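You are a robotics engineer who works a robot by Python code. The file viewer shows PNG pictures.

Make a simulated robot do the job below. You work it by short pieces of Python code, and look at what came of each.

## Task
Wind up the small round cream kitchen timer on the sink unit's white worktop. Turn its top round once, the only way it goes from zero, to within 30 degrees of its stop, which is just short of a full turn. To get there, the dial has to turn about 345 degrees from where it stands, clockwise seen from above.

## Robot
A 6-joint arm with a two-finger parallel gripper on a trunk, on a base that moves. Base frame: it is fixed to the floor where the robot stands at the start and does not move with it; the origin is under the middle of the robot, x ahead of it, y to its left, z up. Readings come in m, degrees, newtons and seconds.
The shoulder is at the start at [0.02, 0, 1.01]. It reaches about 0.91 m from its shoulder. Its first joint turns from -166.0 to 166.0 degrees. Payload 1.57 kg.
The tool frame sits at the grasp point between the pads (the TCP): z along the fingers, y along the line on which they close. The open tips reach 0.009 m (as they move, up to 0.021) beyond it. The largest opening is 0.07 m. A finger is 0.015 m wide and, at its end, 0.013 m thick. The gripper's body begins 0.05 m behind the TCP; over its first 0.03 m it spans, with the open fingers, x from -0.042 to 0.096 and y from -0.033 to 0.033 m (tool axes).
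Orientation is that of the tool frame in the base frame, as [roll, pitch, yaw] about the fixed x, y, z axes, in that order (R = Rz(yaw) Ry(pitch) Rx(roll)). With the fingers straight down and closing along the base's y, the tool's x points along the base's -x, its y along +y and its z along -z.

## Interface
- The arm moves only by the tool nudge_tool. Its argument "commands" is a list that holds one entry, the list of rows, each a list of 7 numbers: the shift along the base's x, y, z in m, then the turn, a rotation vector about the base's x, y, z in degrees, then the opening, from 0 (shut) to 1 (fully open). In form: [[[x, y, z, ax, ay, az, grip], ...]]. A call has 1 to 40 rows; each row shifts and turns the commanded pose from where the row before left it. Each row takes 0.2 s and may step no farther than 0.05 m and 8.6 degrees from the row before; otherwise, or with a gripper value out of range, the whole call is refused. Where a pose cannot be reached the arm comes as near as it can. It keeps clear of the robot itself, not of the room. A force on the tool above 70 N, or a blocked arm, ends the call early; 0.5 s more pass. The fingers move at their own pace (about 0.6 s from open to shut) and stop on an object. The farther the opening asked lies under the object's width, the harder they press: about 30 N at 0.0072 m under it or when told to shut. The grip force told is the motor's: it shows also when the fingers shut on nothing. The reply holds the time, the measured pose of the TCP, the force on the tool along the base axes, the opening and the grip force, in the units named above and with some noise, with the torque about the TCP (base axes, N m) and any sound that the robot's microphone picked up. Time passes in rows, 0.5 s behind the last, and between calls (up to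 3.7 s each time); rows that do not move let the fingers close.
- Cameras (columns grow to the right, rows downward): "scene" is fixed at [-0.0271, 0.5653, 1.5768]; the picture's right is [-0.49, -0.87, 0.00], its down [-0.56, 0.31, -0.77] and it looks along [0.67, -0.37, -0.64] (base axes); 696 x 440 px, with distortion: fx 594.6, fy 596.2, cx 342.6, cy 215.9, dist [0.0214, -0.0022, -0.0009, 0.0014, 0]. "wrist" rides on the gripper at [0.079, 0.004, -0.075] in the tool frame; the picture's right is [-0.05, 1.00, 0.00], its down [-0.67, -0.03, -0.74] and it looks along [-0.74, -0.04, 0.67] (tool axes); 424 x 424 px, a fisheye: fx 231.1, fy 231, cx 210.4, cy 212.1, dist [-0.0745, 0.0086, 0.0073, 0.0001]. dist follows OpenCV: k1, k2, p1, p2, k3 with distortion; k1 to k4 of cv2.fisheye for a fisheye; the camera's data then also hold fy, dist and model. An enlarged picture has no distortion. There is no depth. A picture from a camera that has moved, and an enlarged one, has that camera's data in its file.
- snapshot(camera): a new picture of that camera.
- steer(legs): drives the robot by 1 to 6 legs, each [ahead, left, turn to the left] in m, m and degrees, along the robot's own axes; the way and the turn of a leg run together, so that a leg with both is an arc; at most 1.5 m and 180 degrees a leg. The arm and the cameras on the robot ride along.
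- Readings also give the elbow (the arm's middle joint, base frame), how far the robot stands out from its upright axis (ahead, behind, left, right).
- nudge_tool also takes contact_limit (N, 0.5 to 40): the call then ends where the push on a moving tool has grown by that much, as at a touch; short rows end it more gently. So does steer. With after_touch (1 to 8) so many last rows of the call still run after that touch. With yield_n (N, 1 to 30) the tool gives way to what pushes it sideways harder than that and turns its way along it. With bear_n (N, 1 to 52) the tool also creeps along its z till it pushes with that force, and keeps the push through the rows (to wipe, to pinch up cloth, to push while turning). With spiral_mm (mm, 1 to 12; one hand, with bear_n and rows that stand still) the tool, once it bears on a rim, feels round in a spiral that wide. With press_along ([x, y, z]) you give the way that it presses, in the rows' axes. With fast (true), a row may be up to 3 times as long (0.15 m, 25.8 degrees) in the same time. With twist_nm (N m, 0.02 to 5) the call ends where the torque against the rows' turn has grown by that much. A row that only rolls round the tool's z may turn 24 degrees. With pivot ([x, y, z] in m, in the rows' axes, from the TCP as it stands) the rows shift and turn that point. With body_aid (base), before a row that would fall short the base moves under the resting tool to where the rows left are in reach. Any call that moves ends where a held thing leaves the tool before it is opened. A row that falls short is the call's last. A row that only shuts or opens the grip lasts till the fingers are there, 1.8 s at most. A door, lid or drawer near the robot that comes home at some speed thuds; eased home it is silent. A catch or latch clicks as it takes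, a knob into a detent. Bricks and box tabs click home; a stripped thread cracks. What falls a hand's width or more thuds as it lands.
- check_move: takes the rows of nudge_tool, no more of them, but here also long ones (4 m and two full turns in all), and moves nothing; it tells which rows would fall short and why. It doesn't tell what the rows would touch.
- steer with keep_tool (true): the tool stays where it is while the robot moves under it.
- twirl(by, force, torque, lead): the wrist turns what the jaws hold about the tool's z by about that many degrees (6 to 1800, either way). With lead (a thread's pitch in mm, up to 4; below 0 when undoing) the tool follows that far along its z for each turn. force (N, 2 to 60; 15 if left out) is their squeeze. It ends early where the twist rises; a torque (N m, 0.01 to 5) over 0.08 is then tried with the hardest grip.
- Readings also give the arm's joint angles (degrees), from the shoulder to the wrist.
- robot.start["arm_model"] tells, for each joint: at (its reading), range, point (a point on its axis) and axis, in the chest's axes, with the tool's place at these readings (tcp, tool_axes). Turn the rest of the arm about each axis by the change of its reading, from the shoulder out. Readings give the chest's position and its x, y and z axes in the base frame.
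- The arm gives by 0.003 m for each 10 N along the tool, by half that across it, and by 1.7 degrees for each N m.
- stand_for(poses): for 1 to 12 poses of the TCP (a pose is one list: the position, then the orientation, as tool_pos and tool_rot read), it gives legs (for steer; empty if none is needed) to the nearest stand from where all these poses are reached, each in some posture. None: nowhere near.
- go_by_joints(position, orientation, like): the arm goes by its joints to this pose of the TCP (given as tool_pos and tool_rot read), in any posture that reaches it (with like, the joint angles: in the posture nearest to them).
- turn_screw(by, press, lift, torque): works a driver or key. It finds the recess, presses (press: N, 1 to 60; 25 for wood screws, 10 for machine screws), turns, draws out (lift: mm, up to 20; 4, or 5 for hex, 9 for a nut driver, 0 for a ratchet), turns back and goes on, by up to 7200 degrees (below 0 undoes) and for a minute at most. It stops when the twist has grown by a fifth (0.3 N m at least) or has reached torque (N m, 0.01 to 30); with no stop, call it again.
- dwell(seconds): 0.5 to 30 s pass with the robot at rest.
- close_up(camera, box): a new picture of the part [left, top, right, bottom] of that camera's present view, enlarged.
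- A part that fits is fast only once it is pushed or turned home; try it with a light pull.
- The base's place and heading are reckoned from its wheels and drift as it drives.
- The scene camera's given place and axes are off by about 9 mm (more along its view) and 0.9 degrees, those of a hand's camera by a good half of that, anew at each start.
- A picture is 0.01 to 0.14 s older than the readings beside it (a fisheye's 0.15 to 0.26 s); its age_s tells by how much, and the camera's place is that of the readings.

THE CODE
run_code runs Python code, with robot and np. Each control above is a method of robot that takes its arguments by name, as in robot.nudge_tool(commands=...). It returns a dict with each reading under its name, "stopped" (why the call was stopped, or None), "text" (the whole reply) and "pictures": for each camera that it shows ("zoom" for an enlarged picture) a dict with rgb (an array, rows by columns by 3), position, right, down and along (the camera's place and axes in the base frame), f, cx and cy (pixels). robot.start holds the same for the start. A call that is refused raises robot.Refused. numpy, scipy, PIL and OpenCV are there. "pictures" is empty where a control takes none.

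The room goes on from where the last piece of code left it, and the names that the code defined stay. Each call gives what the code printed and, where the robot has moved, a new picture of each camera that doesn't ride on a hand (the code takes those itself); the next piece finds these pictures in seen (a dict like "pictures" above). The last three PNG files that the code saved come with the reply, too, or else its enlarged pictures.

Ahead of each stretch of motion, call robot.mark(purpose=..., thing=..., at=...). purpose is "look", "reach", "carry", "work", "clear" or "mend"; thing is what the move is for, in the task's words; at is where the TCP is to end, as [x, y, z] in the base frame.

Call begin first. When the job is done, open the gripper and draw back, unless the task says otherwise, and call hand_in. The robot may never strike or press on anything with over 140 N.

Request:
begin()

```text
The code runs in /workdir/runs/start0.
clock: 0.0
tool_pos: [0.1766, 0.3623, 1.183]
tool_rot: [180.0, 0.1, 179.9]
contact_force: [0.3, -0.1, 0.2]
ft_torque: [0.01, 0.0, -0.04]
grip_width: 0.0697
gripper_force: 0.0
joint angles: [-66.5, -0.9, 0.0, 96.4, 0.0, 84.4, 66.5]
elbow: [0.0329, 0.0266, 1.3744]
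robot x, y, heading: [0.0015, 0.0031, 0.0]
stands out: [0.327, 0.326, 0.415, 0.285]
chest position: [0.0005, 0.0031, 1.0087]
chest axes: [[1.0, 0.0, -0.0004], [0.0, 1.0, -0.0017], [0.0004, 0.0017, 1.0]]
at 0 s; pictures: scene
```

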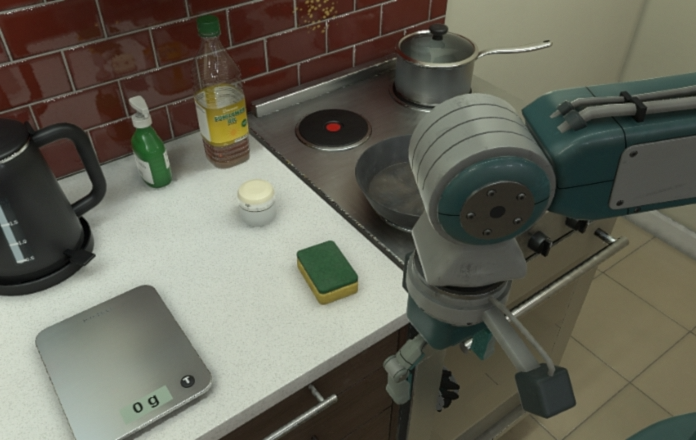

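```python
import numpy as np, json
from PIL import Image
s=robot.start
print({k:v for k,v in s.items() if k not in('pictures','text')})
for k,p in s['pictures'].items(): print(k,{a:b for a,b in p.items() if a!='rgb'})
z=robot.close_up(camera='scene',box=[217,163,297,243])
print(z['text'])
zp=z['pictures']['zoom']; print({a:b for a,b in zp.items() if a!='rgb'}, zp['rgb'].shape)
Image.fromarray(zp['rgb']).save('z0.png')
w=robot.snapshot(camera='wrist'); wp=w['pictures']['wrist']
print({a:b for a,b in wp.items() if a!='rgb'})
Image.fromarray(wp['rgb']).resize((848,848),Image.LANCZOS).save('w0.png')
```

```text
{'stopped': None, 'clock': 0.0, 'tool_pos': [0.1766, 0.3623, 1.183], 'tool_rot': [180.0, 0.1, 179.9], 'contact_force': [0.3, -0.1, 0.2], 'ft_torque': [0.01, 0.0, -0.04], 'grip_width': 0.0697, 'gripper_force': 0.0, 'joint angles': [-66.5, -0.9, 0.0, 96.4, 0.0, 84.4, 66.5], 'elbow': [0.0329, 0.0266, 1.3744], 'robot x, y, heading': [0.0015, 0.0031, 0.0], 'stands out': [0.327, 0.326, 0.415, 0.285], 'chest position': [0.0005, 0.0031, 1.0087], 'chest axes': [[1.0, 0.0, -0.0004], [0.0, 1.0, -0.0017], [0.0004, 0.0017, 1.0]], 'arm_model': {'at': [-66.54, -0.93, 0.0, 96.44, 0.01, 84.44, 66.53], 'range': [[-164.0, 164.0], [-84.0, 118.0], [0.0, 0.0], [2.0, 147.0], [-164.0, 164.0], [-115.0, 115.0], [-172.0, 172.0]], 'point': [[0.0197, -0.0015, -0.1664], [0.0196, -0.0018, 0.0011], [0.0189, -0.0036, 0.1098], [0.0323, 0.0271, 0.3639], [0.0791, 0.1349, 0.391], [0.1755, 0.3572, 0.368], [0.1756, 0.3573, 0.298]], 'axis': [[0.0004, 0.0017, -1.0], [-0.9173, 0.3981, 0.0003], [0.0, 0.0, 0.0], [-0.9173, 0.3981, 0.0003], [0.3963, 0.9133, -0.0942], [-0.9173, 0.3982, 0.0006], [0.0005, 0.0027, -1.0]], 'slides': [False, False, False, False, False, False, False], 'tcp': [0.1756, 0.3577, 0.1769], 'tool_axes':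 [[-1.0, 0.0, -0.0005], [0.0, 1.0, 0.0027], [0.0005, 0.0027, -1.0]]}}
scene {'position': array([-0.0271,  0.5653,  1.5768]), 'right': array([-0.4878, -0.873 ,  0.    ]), 'down': array([-0.5597,  0.3128, -0.7674]), 'along': array([ 0.6699, -0.3743, -0.6412]), 'f': 594.6, 'cx': 342.6, 'cy': 215.9, 'fy': 596.2, 'dist': array([ 0.0214, -0.0022, -0.0009,  0.0014,  0.    ]), 'model': 'radial', 'age_s': 0.088}
wrist {'position': array([0.0978, 0.3668, 1.2588]), 'right': array([ 0.0529,  0.9986, -0.    ]), 'down': array([ 0.6671, -0.0353,  0.7441]), 'along': array([ 0.7431, -0.0395, -0.6681]), 'f': 231.1, 'cx': 210.4, 'cy': 212.1, 'fy': 231.0, 'dist': array([-0.0745,  0.0086,  0.0073,  0.0001]), 'model': 'fisheye', 'age_s': 0.201}
5.52 times; it has an f, cx and cy of its own
{'position': array([-0.0271,  0.5653,  1.5768]), 'right': array([-0.4878, -0.873 ,  0.    ]), 'down': array([-0.5597,  0.3128, -0.7674]), 'along': array([ 0.6699, -0.3743, -0.6412]), 'f': 3281.4, 'cx': 820.3, 'cy': 291.1, 'age_s': 0.088} (441, 696, 3)
{'position': array([0.0978, 0.3668, 1.2588]), 'right': array([ 0.0529,  0.9986, -0.    ]), 'down': array([ 0.6671, -0.0353,  0.7441]), 'along': array([ 0.7431, -0.0395, -0.6681]), 'f': 231.1, 'cx': 210.4, 'cy': 212.1, 'fy': 231.0, 'dist': array([-0.0745,  0.0086,  0.0073,  0.0001]), 'model': 'fisheye', 'age_s': 0.201}
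at 0 s; pictures: z0.png, w0.png
```

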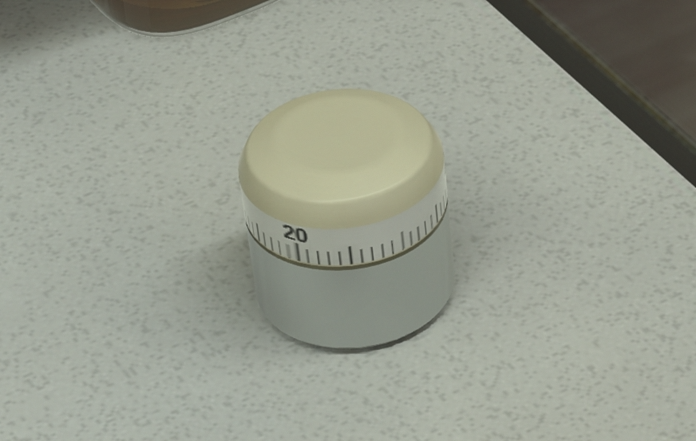

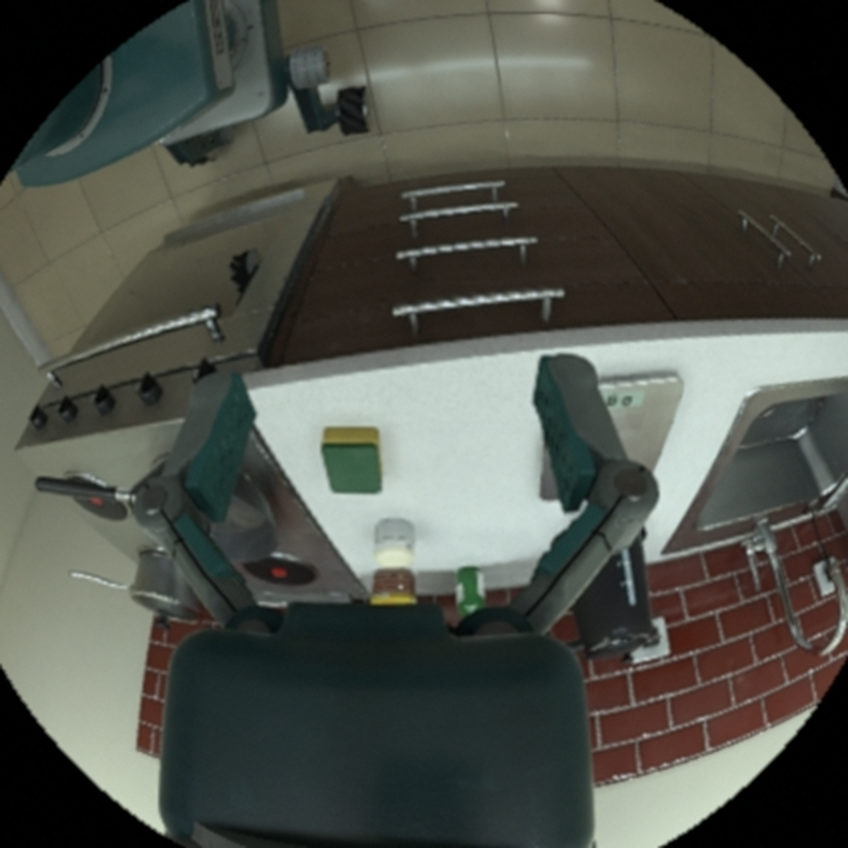

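```python
import cv2
def meta(p): return {a:b for a,b in p.items() if a!='rgb'}
def ray(p,u,v):
    m=p.get('model')
    K=np.array([[p['f'],0,p['cx']],[0,p.get('fy',p['f']),p['cy']],[0,0,1]])
    pt=np.array([[[u,v]]],float)
    if m=='fisheye': x,y=cv2.fisheye.undistortPoints(pt,K,np.array(p['dist']))[0,0]
    elif m=='radial': x,y=cv2.undistortPoints(pt,K,np.array(p['dist']))[0,0]
    else: x,y=(u-p['cx'])/p['f'],(v-p['cy'])/p.get('fy',p['f'])
    d=x*p['right']+y*p['down']+p['along']
    return np.array(p['position']),d/np.linalg.norm(d)
def proj(p,X):
    X=np.atleast_2d(X)-p['position']
    c=np.stack([X@p['right'],X@p['down'],X@p['along']],1)
    K=np.array([[p['f'],0,p['cx']],[0,p.get('fy',p['f']),p['cy']],[0,0,1]])
    m=p.get('model')
    if m=='fisheye': return cv2.fisheye.projectPoints(c[None],np.zeros(3),np.zeros(3),K,np.array(p['dist']))[0][0]
    d=np.array(p['dist']) if m=='radial' else np.zeros(5)
    return cv2.projectPoints(c,np.zeros(3),np.zeros(3),K,d)[0][:,0]
def tri(rs):
    A=np.zeros((3,3));b=np.zeros(3)
    for o,d in rs:
        M=np.eye(3)-np.outer(d,d);A+=M;b+=M@o
    X=np.linalg.solve(A,b)
    return X,[np.linalg.norm(np.cross(X-o,d)) for o,d in rs]
def onz(r,z):
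    o,d=r; return o+d*(z-o[2])/d[2]
z2=robot.close_up(camera='wrist',box=[152,200,242,310])
wz=z2['pictures']['zoom']; print(z2['text'],meta(wz),wz['rgb'].shape)
Image.fromarray(wz['rgb']).resize((848,848),Image.LANCZOS).save('wz0.png')
z3=robot.close_up(camera='scene',box=[220,165,420,320])
sz=z3['pictures']['zoom']; print(meta(sz))
Image.fromarray(sz['rgb']).resize((1392,882),Image.LANCZOS).save('sz0.png')
```

```text
3.49 times; it has an f, cx and cy of its own {'position': array([0.0978, 0.3668, 1.2588]), 'right': array([ 0.0529,  0.9986, -0.    ]), 'down': array([ 0.6671, -0.0353,  0.7441]), 'along': array([ 0.7431, -0.0395, -0.6681]), 'f': 806.1, 'cx': 265.3, 'cy': 43.0, 'age_s': 0.201} (424, 424, 3)
{'position': array([-0.0271,  0.5653,  1.5768]), 'right': array([-0.4878, -0.873 ,  0.    ]), 'down': array([-0.5597,  0.3128, -0.7674]), 'along': array([ 0.6699, -0.3743, -0.6412]), 'f': 1695.2, 'cx': 412.4, 'cy': 144.5, 'age_s': 0.088}
at 0 s; pictures: wz0.png, sz0.png
```

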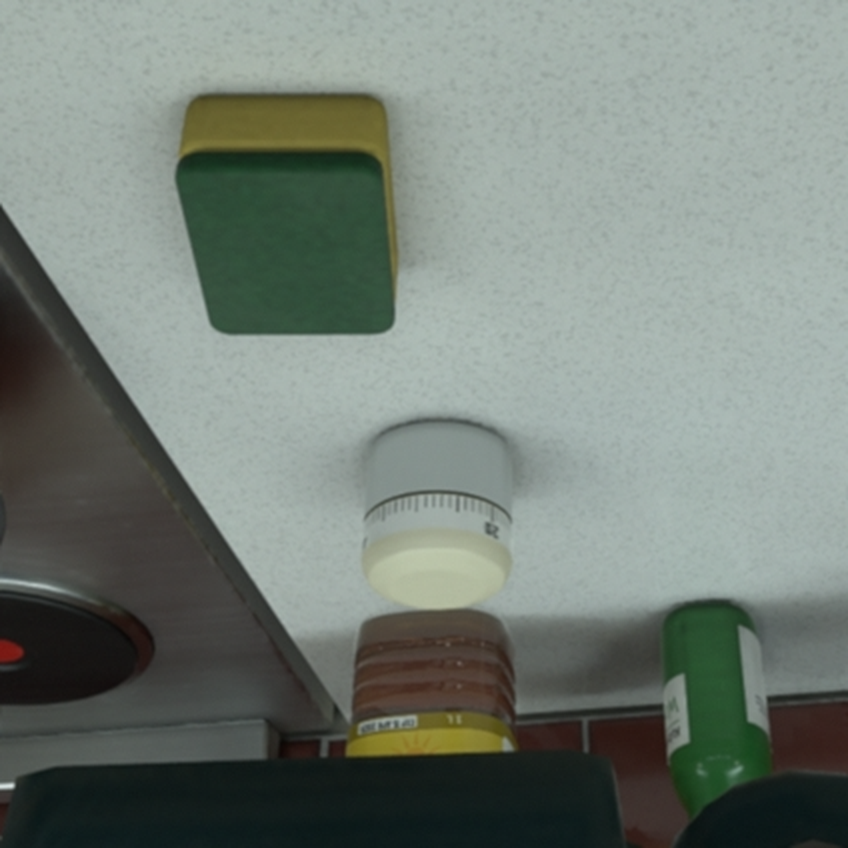

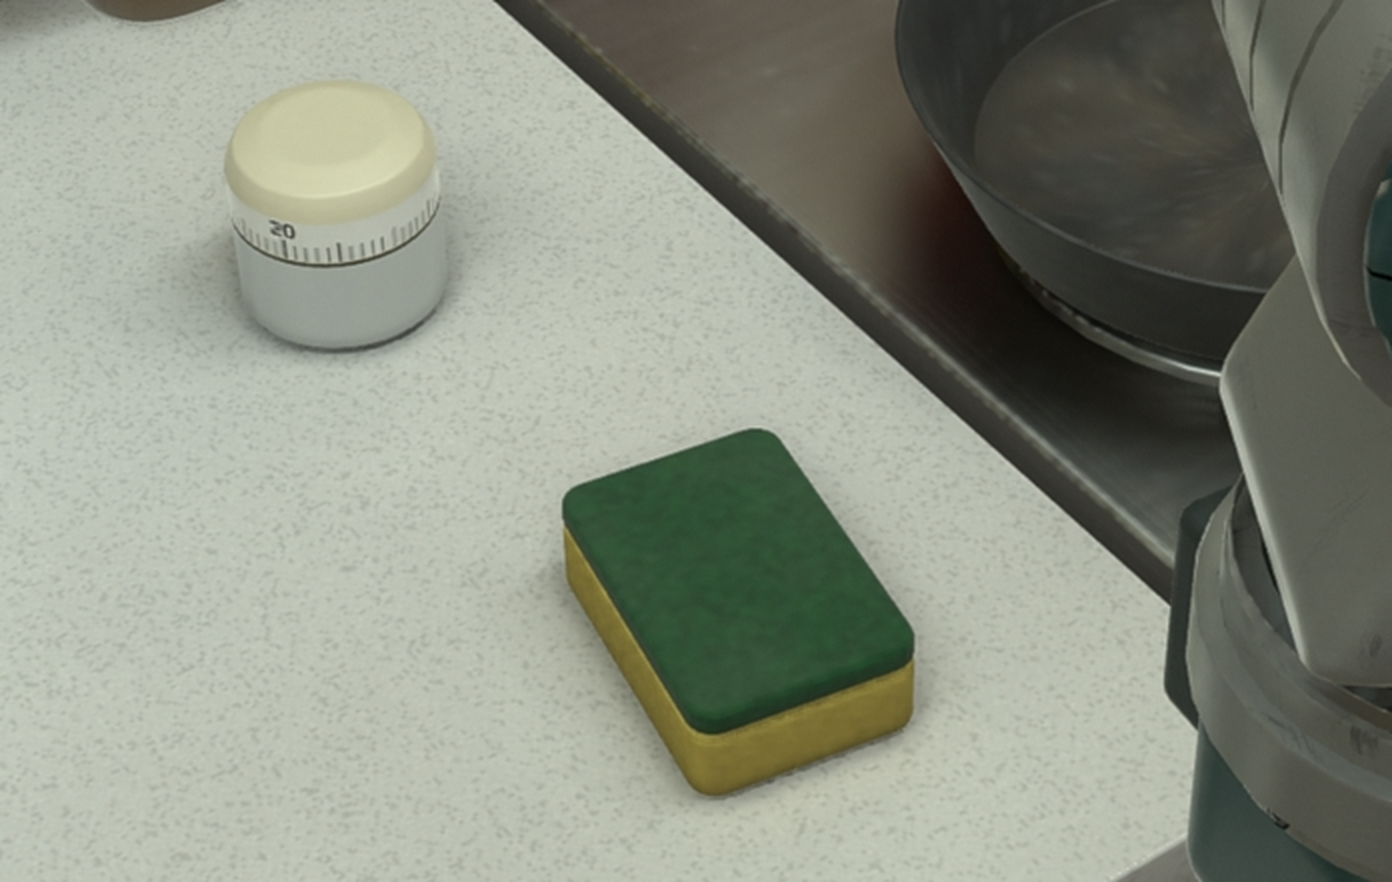

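```python
def h(u,v): return ((u+.5)/2-.5,(v+.5)/2-.5)
for n,a,b in [('top',ray(zp,341,135),ray(wz,*h(437,581))),
 ('20',ray(zp,295,234),ray(wz,*h(492,530))),
 ('tick25 bottom',ray(zp,352,265),ray(wz,*h(459,495))),
 ('sp near left',ray(sz,*h(706,728)),ray(wz,*h(378,160))),
 ('sp near right',ray(sz,*h(912,648)),ray(wz,*h(181,161))),
 ('sp far right',ray(sz,*h(765,431)),ray(wz,*h(216,329))),
 ('sp far left',ray(sz,*h(566,497)),ray(wz,*h(391,329))),
 ('sp near left bot',ray(sz,*h(706,794)),ray(wz,*h(380,100))),
 ]:
    print(n,tri([a,b]))
```

```text
top (array([0.78316112, 0.28859119, 0.93917396]), [np.float64(0.0007545588660037534), np.float64(0.0007545588660038536)])
20 (array([0.75846513, 0.31547124, 0.92696561]), [np.float64(0.0014230781458662892), np.float64(0.001423078145866531)])
tick25 bottom (array([0.75033184, 0.30091965, 0.91402758]), [np.float64(0.0011709877950963178), np.float64(0.0011709877950964165)])
sp near left (array([0.53438565, 0.2889315 , 0.89940175]), [np.float64(0.0009838804070105742), np.float64(0.0009838804070105701)])
sp near right (array([0.54694982, 0.21566999, 0.88461913]), [np.float64(0.001165529519671532), np.float64(0.0011655295196716024)])
sp far right (array([0.63438413, 0.21429362, 0.89891629]), [np.float64(0.002615534951807078), np.float64(0.0026155349518069294)])
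sp far left (array([0.62905241, 0.28380418, 0.90621193]), [np.float64(0.00046797698985620416), np.float64(0.00046797698985625896)])
sp near left bot (array([0.53980767, 0.28690032, 0.86641627]), [np.float64(0.0010140595632991602), np.float64(0.001014059563299058)])
at 0 s; pictures: none, as the robot has not moved
```

```python
sp=s['pictures']['scene']
for zt in (0.87,0.90,0.93):
    print('zt',zt)
    print(' front edge scene',onz(ray(sp,200,436),zt).round(3),onz(ray(sp,400,318),zt).round(3))
    print(' front edge wrist',[onz(ray(wp,*h(*q)),zt).round(3) for q in [(255,388),(500,352),(700,336),(840,332)]])
    print(' timer base near scene',onz(ray(zp,352,353),zt).round(3),' wrist',onz(ray(wz,*h(440,417)),zt).round(3))
    print(' bottle base near scene',onz(ray(zp,165,35),zt).round(3),' wrist',onz(ray(wz,*h(432,606)),zt).round(3))
print('floor line',[onz(ray(wp,*h(*q)),0.1).round(3) for q in [(360,178),(555,166),(800,187)]])
print('wheel',[onz(ray(wp,*h(*q)),0.05).round(3) for q in [(352,133),(367,110),(200,162)]])
for P in ([0.77,0.29,0.93],[0.73,0.30,0.96]):
    r=robot.stand_for(poses=[P+[180,0,180],P+[180,0,0],[P[0],P[1],P[2]+0.1,180,0,180]])
    print(r['text'] if isinstance(r,dict) else r)
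z4=robot.close_up(camera='scene',box=[370,260,600,440]); gz=z4['pictures']['zoom']; print(meta(gz))
Image.fromarray(gz['rgb']).resize((1392,882),Image.LANCZOS).save('gz0.png')
z5=robot.close_up(camera='wrist',box=[60,0,290,200]); bz=z5['pictures']['zoom']; print(meta(bz))
Image.fromarray(bz['rgb']).resize((848,848),Image.LANCZOS).save('bz0.png')
z6=robot.close_up(camera='scene',box=[110,5,350,240]); oz=z6['pictures']['zoom']; print(meta(oz))
Image.fromarray(oz['rgb']).resize((1392,882),Image.LANCZOS).save('oz0.png')
```

```text
zt 0.87
 front edge scene [0.417 0.527 0.87 ] [0.455 0.195 0.87 ]
 front edge wrist [array([0.453, 0.145, 0.87 ]), array([0.416, 0.436, 0.87 ]), array([0.388, 0.688, 0.87 ]), array([0.356, 0.982, 0.87 ])]
 timer base near scene [0.759 0.302 0.87 ]  wrist [0.759 0.289 0.87 ]
 bottle base near scene [0.959 0.292 0.87 ]  wrist [0.964 0.265 0.87 ]
zt 0.9
 front edge scene [0.398 0.529 0.9  ] [0.435 0.211 0.9  ]
 front edge wrist [array([0.425, 0.162, 0.9  ]), array([0.392, 0.431, 0.9  ]), array([0.365, 0.664, 0.9  ]), array([0.336, 0.934, 0.9  ])]
 timer base near scene [0.725 0.314 0.9  ]  wrist [0.708 0.295 0.9  ]
 bottle base near scene [0.917 0.304 0.9  ]  wrist [0.898 0.273 0.9  ]
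zt 0.93
 front edge scene [0.379 0.53  0.93 ] [0.414 0.226 0.93 ]
 front edge wrist [array([0.398, 0.179, 0.93 ]), array([0.367, 0.425, 0.93 ]), array([0.343, 0.639, 0.93 ]), array([0.316, 0.887, 0.93 ])]
 timer base near scene [0.692 0.325 0.93 ]  wrist [0.657 0.301 0.93 ]
 bottle base near scene [0.875 0.316 0.93 ]  wrist [0.831 0.281 0.93 ]
floor line [array([0.435, 0.192, 0.1  ]), array([0.406, 0.696, 0.1  ]), array([0.296, 1.589, 0.1  ])]
wheel [array([0.312, 0.177, 0.05 ]), array([0.249, 0.222, 0.05 ]), array([ 0.306, -0.267,  0.05 ])]
legs: [[0.15, 0.075, 0.0]]
legs: [[0.15, 0.075, 0.0]]
{'position': array([-0.0271,  0.5653,  1.5768]), 'right': array([-0.4878, -0.873 ,  0.    ]), 'down': array([-0.5597,  0.3128, -0.7674]), 'along': array([ 0.6699, -0.3743, -0.6412]), 'f': 1462.2, 'cx': -0.3, 'cy': -108.0, 'age_s': 0.088}
{'position': array([0.0978, 0.3668, 1.2588]), 'right': array([ 0.0529,  0.9986, -0.    ]), 'down': array([ 0.6671, -0.0353,  0.7441]), 'along': array([ 0.7431, -0.0395, -0.6681]), 'f': 154.2, 'cx': 330.5, 'cy': 330.5, 'age_s': 0.201}
{'position': array([-0.0271,  0.5653,  1.5768]), 'right': array([-0.4878, -0.873 ,  0.    ]), 'down': array([-0.5597,  0.3128, -0.7674]), 'along': array([ 0.6699, -0.3743, -0.6412]), 'f': 1121.3, 'cx': 559.9, 'cy': 395.2, 'age_s': 0.088}
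at 0 s; pictures: scene, gz0.png, bz0.png, oz0.png
```

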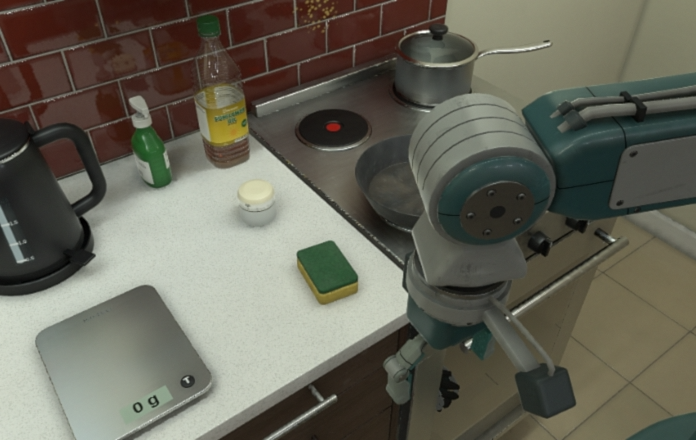

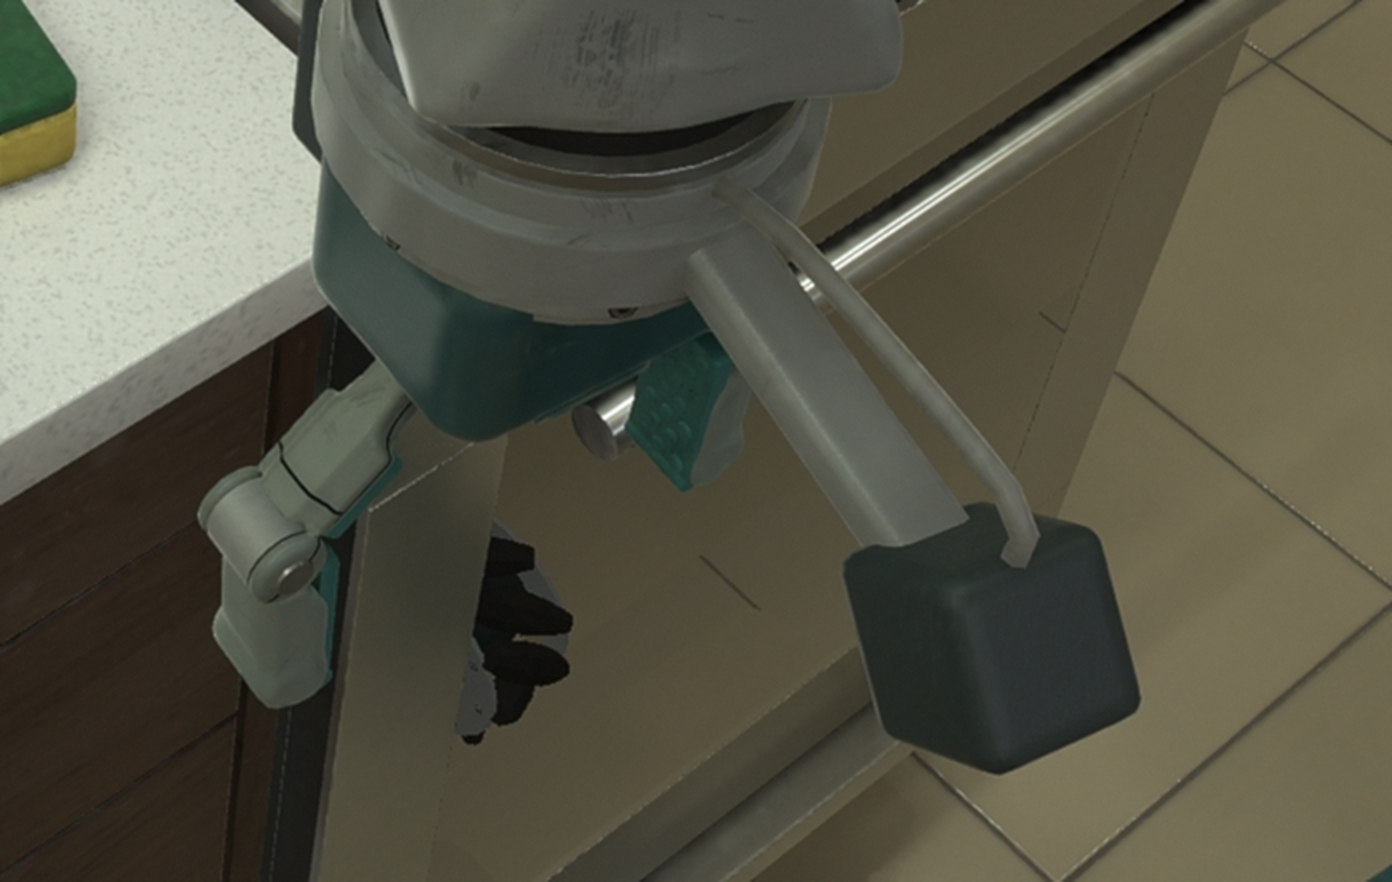

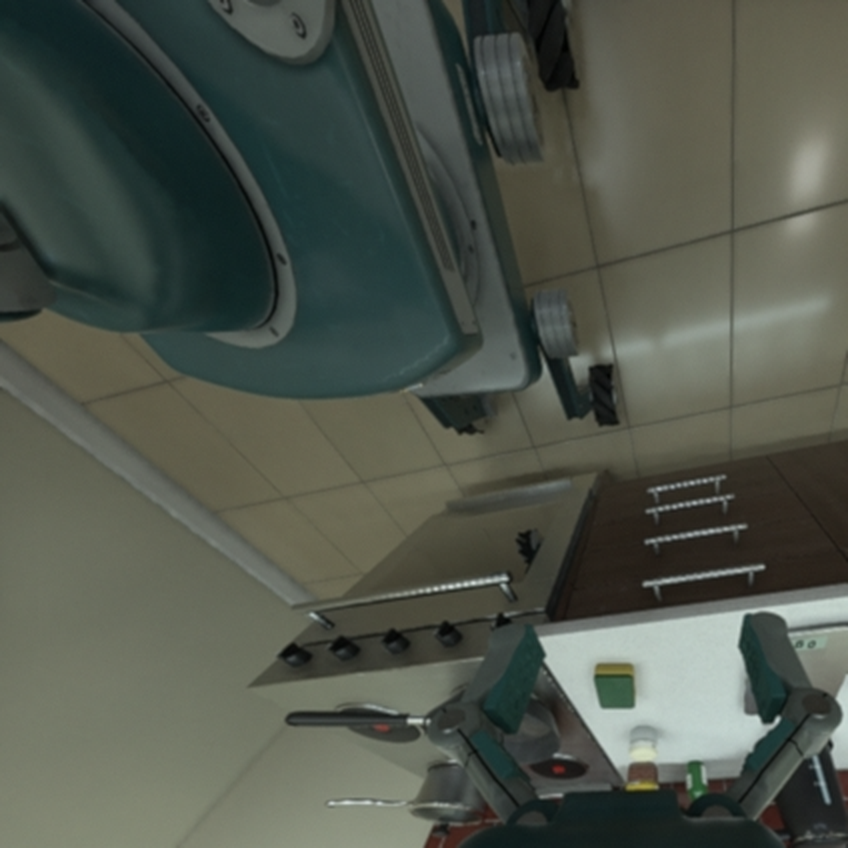

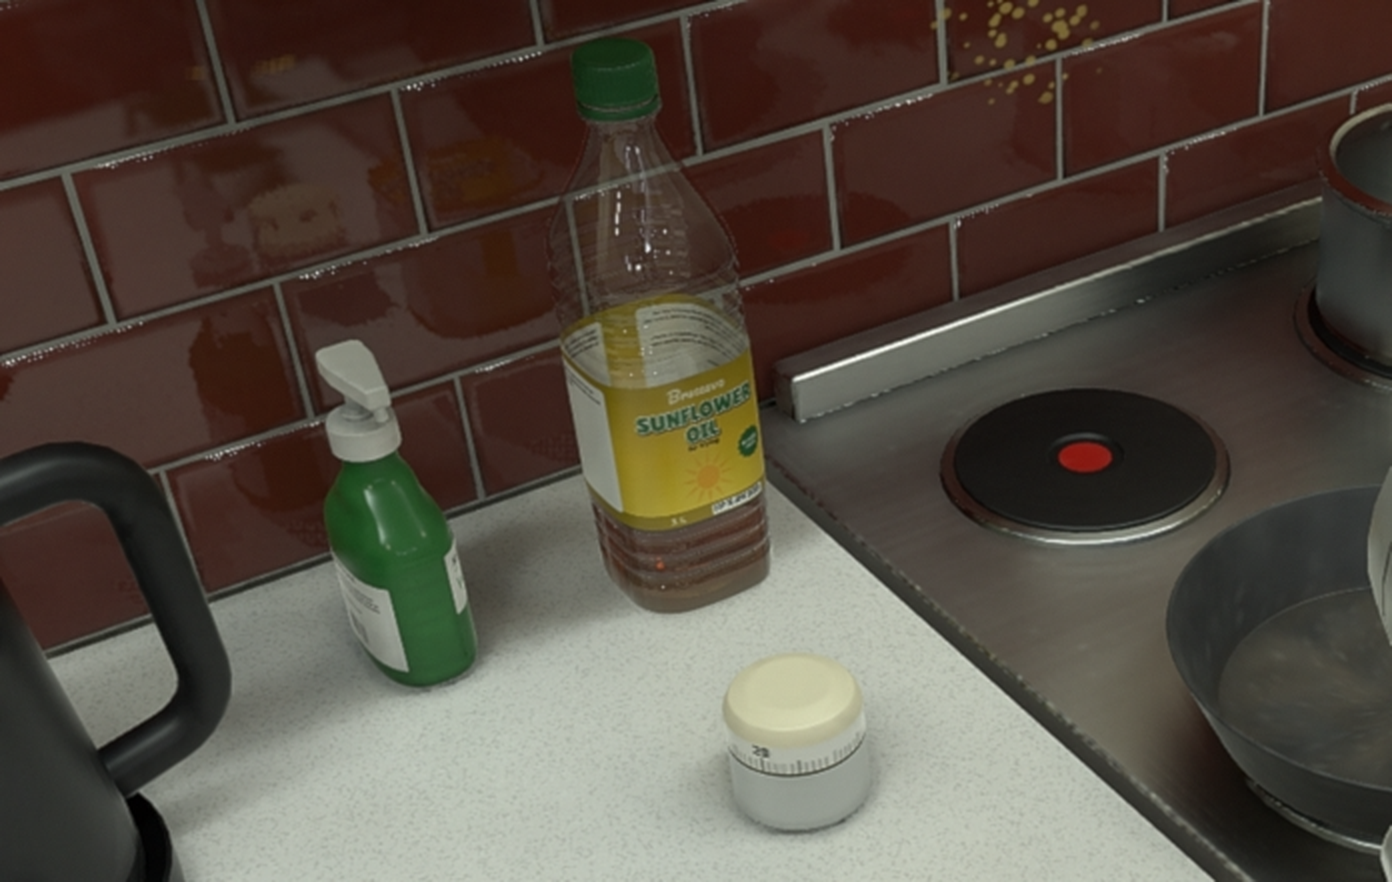

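```python
print(proj(gz,[[0.1766,0.3273,1.174],[0.1766,0.3973,1.174],[0.0978,0.3668,1.2588]])*2+.5)
z5=robot.close_up(camera='wrist',box=[130,20,270,140]); bz=z5['pictures']['zoom']; print(meta(bz))
Image.fromarray(bz['rgb']).resize((848,848),Image.LANCZOS).save('bz1.png')
z5=robot.close_up(camera='wrist',box=[60,60,200,200]); cz=z5['pictures']['zoom']; print(meta(cz))
Image.fromarray(cz['rgb']).resize((848,848),Image.LANCZOS).save('cz1.png')
z5=robot.close_up(camera='scene',box=[250,290,480,440]); dz=z5['pictures']['zoom']; print(meta(dz))
Image.fromarray(dz['rgb']).resize((1392,882),Image.LANCZOS).save('dz1.png')
for R in (0.66,0.68,0.69,0.70,0.71):
    out=[]
    for zz in (0.92,0.96,1.0,1.04):
        a=np.radians(20)
        P=np.array([0.02+R*np.cos(a),0.002+R*np.sin(a),zz])
        r=robot.check_move(commands=[[list(P-np.array(s['tool_pos']))+[0,0,0,1]]])
        print(R,zz,r['text'][:200].replace('\n',' | '))
```

```text
[[655.17138042 513.76903659]
 [302.1654084  695.45011761]
 [907.95400038 689.90000736]]
{'position': array([0.0978, 0.3668, 1.2588]), 'right': array([ 0.0529,  0.9986, -0.    ]), 'down': array([ 0.6671, -0.0353,  0.7441]), 'along': array([ 0.7431, -0.0395, -0.6681]), 'f': 434.5, 'cx': 245.8, 'cy': 565.1, 'age_s': 0.201}
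{'position': array([0.0978, 0.3668, 1.2588]), 'right': array([ 0.0529,  0.9986, -0.    ]), 'down': array([ 0.6671, -0.0353,  0.7441]), 'along': array([ 0.7431, -0.0395, -0.6681]), 'f': 418.7, 'cx': 441.6, 'cy': 445.8, 'age_s': 0.201}
{'position': array([-0.0271,  0.5653,  1.5768]), 'right': array([-0.4878, -0.873 ,  0.    ]), 'down': array([-0.5597,  0.3128, -0.7674]), 'along': array([ 0.6699, -0.3743, -0.6412]), 'f': 1755.5, 'cx': 282.3, 'cy': -218.0, 'age_s': 0.088}
0.66 0.92 every row is in reach
0.66 0.96 every row is in reach
0.66 1.0 every row is in reach
0.66 1.04 every row is in reach
0.68 0.92 every row is in reach
0.68 0.96 every row is in reach
0.68 1.0 every row is in reach
0.68 1.04 every row is in reach
0.69 0.92 every row is in reach
0.69 0.96 every row is in reach
0.69 1.0 every row is in reach
0.69 1.04 every row is in reach
0.7 0.92 every row is in reach
0.7 0.96 every row is in reach
0.7 1.0 every row is in reach
0.7 1.04 would fall short: row 1 (row 1: the arm is stretched; short by 0.013 m and 0.0 degrees; no clear posture reaches the last pose from here; it does with the base 0.1 m ahead and 0.0 to the left; it does
0.71 0.92 every row is in reach
0.71 0.96 every row is in reach
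0.71 1.0 would fall short: row 1 (row 1: the arm is stretched; short by 0.012 m and 0.0 degrees; no clear posture reaches the last pose from here; it does with the base 0.1 m ahead and 0.0 to the left; it does
0.71 1.04 would fall short: row 1 (row 1: the arm is stretched; short by 0.028 m and 0.0 degrees; no clear posture reaches the last pose from here; it does with the base 0.1 m ahead and 0.0 to the left; it does
at 0 s; pictures: scene, bz1.png, cz1.png, dz1.png
```

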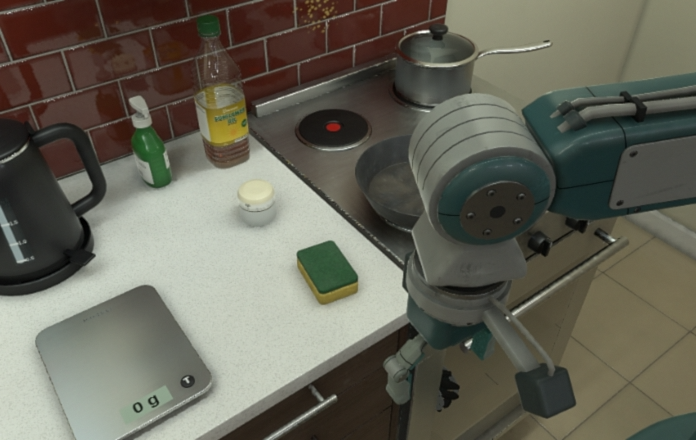

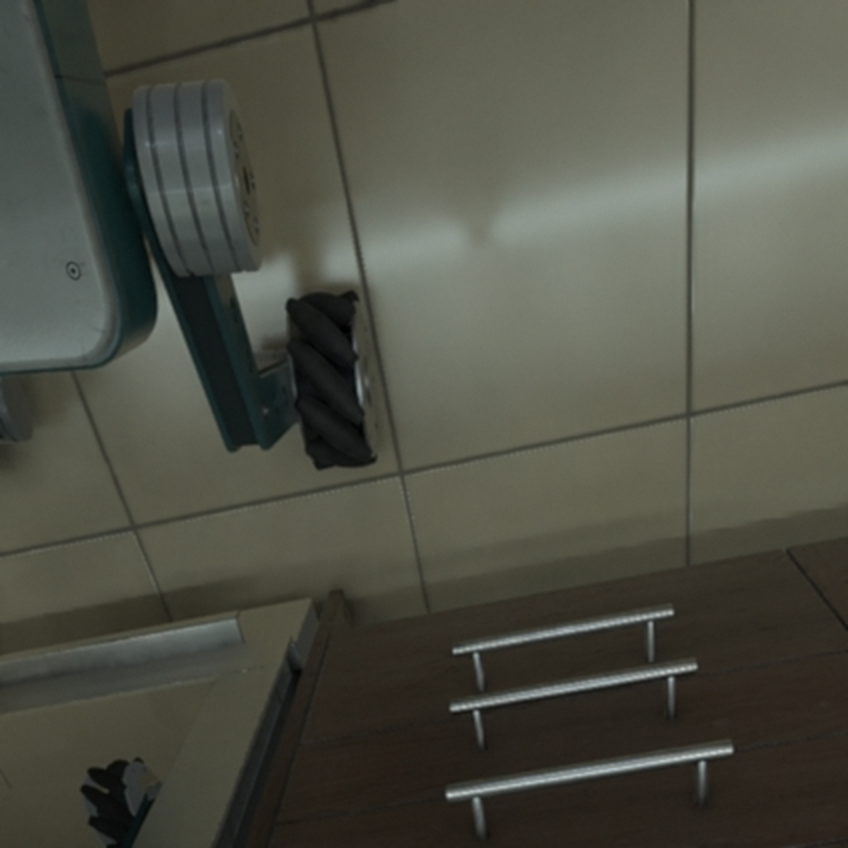

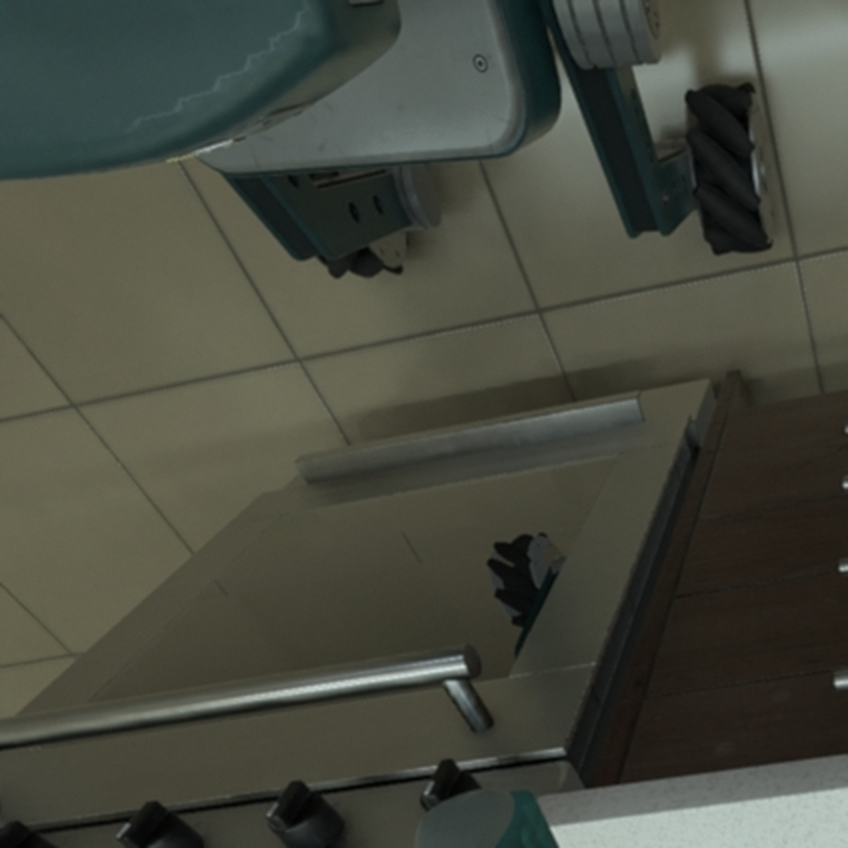

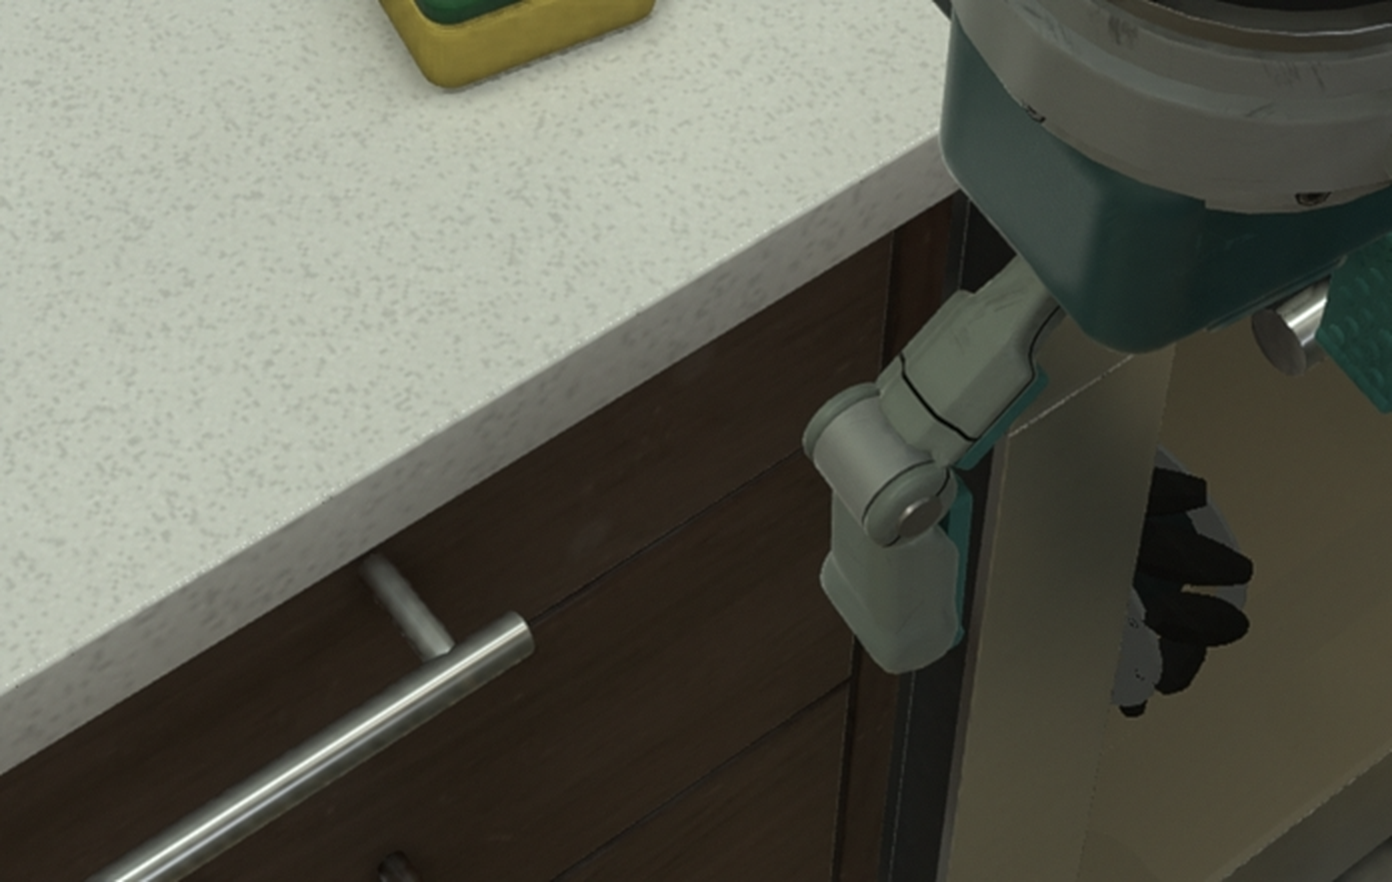

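```python
bz0=dict(meta(bz)); bz0.update(f=154.2,cx=330.5,cy=330.5)
for q in [(290,497),(363,482),(447,464),(530,447),(632,427),(732,407),(840,383),(600,267),(735,230),(182,378)]:
    print(q,onz(ray(bz0,*h(*q)),0).round(3))
for q in [(133,527),(402,473),(689,415),(313,20)]: print('bz',q,onz(ray(bz,*h(*q)),0).round(3))
for q in [(75,406),(298,360),(540,311),(797,259),(75,654)]: print('cz',q,onz(ray(cz,*h(*q)),0).round(3))
for q in [(1271,61),(1058,879)]: print('gz',q,onz(ray(gz,*h(*q)),0).round(3))
print('wheel', onz(ray(bz,*h(345,467)),0.076).round(3), onz(ray(bz,*h(325,292)),0.076).round(3), onz(ray(bz,*h(366,382)),0.076).round(3))
print('side panel foot',onz(ray(bz,*h(337,590)),0).round(3))
z5=robot.close_up(camera='scene',box=[500,210,696,440]); fz=z5['pictures']['zoom']; print(meta(fz))
Image.fromarray(fz['rgb']).resize((1392,882),Image.LANCZOS).save('fz1.png')
z5=robot.close_up(camera='wrist',box=[200,140,350,330]); kz=z5['pictures']['zoom']; print(meta(kz))
Image.fromarray(kz['rgb']).resize((848,848),Image.LANCZOS).save('kz1.png')
z5=robot.close_up(camera='wrist',box=[60,160,200,320]); lz=z5['pictures']['zoom']; print(meta(lz))
Image.fromarray(lz['rgb']).resize((848,848),Image.LANCZOS).save('lz1.png')
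```

```text
(290, 497) [ 0.48  -1.079  0.   ]
(363, 482) [ 0.445 -0.76   0.   ]
(447, 464) [ 0.405 -0.416 -0.   ]
(530, 447) [ 0.37  -0.101  0.   ]
(632, 427) [0.333 0.256 0.   ]
(732, 407) [0.299 0.581 0.   ]
(840, 383) [0.259 0.903 0.   ]
(600, 267) [0.004 0.216 0.   ]
(735, 230) [-0.033  0.549  0.   ]
(182, 378) [ 0.142 -1.085  0.   ]
bz (133, 527) [ 0.372 -0.087  0.   ]
bz (402, 473) [ 0.336  0.248 -0.   ]
bz (689, 415) [0.3   0.579 0.   ]
bz (313, 20) [0.004 0.211 0.   ]
cz (75, 406) [ 0.447 -0.759  0.   ]
cz (298, 360) [ 0.409 -0.423  0.   ]
cz (540, 311) [ 0.372 -0.085  0.   ]
cz (797, 259) [0.336 0.248 0.   ]
cz (75, 654) [ 0.817 -1.055  0.   ]
gz (1271, 61) [ 0.868 -1.035  0.   ]
gz (1058, 879) [ 0.455 -0.408  0.   ]
wheel [0.313 0.193 0.076] [0.174 0.198 0.076] [0.243 0.228 0.076]
side panel foot [0.452 0.149 0.   ]
{'position': array([-0.0271,  0.5653,  1.5768]), 'right': array([-0.4878, -0.873 ,  0.    ]), 'down': array([-0.5597,  0.3128, -0.7674]), 'along': array([ 0.6699, -0.3743, -0.6412]), 'f': 1146.5, 'cx': 10.4, 'cy': 11.2, 'age_s': 0.088}
{'position': array([0.0978, 0.3668, 1.2588]), 'right': array([ 0.0529,  0.9986, -0.    ]), 'down': array([ 0.6671, -0.0353,  0.7441]), 'along': array([ 0.7431, -0.0395, -0.6681]), 'f': 388.1, 'cx': 60.3, 'cy': 151.0, 'age_s': 0.201}
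{'position': array([0.0978, 0.3668, 1.2588]), 'right': array([ 0.0529,  0.9986, -0.    ]), 'down': array([ 0.6671, -0.0353,  0.7441]), 'along': array([ 0.7431, -0.0395, -0.6681]), 'f': 454.2, 'cx': 427.7, 'cy': 128.6, 'age_s': 0.201}
at 0 s; pictures: fz1.png, kz1.png, lz1.png
```

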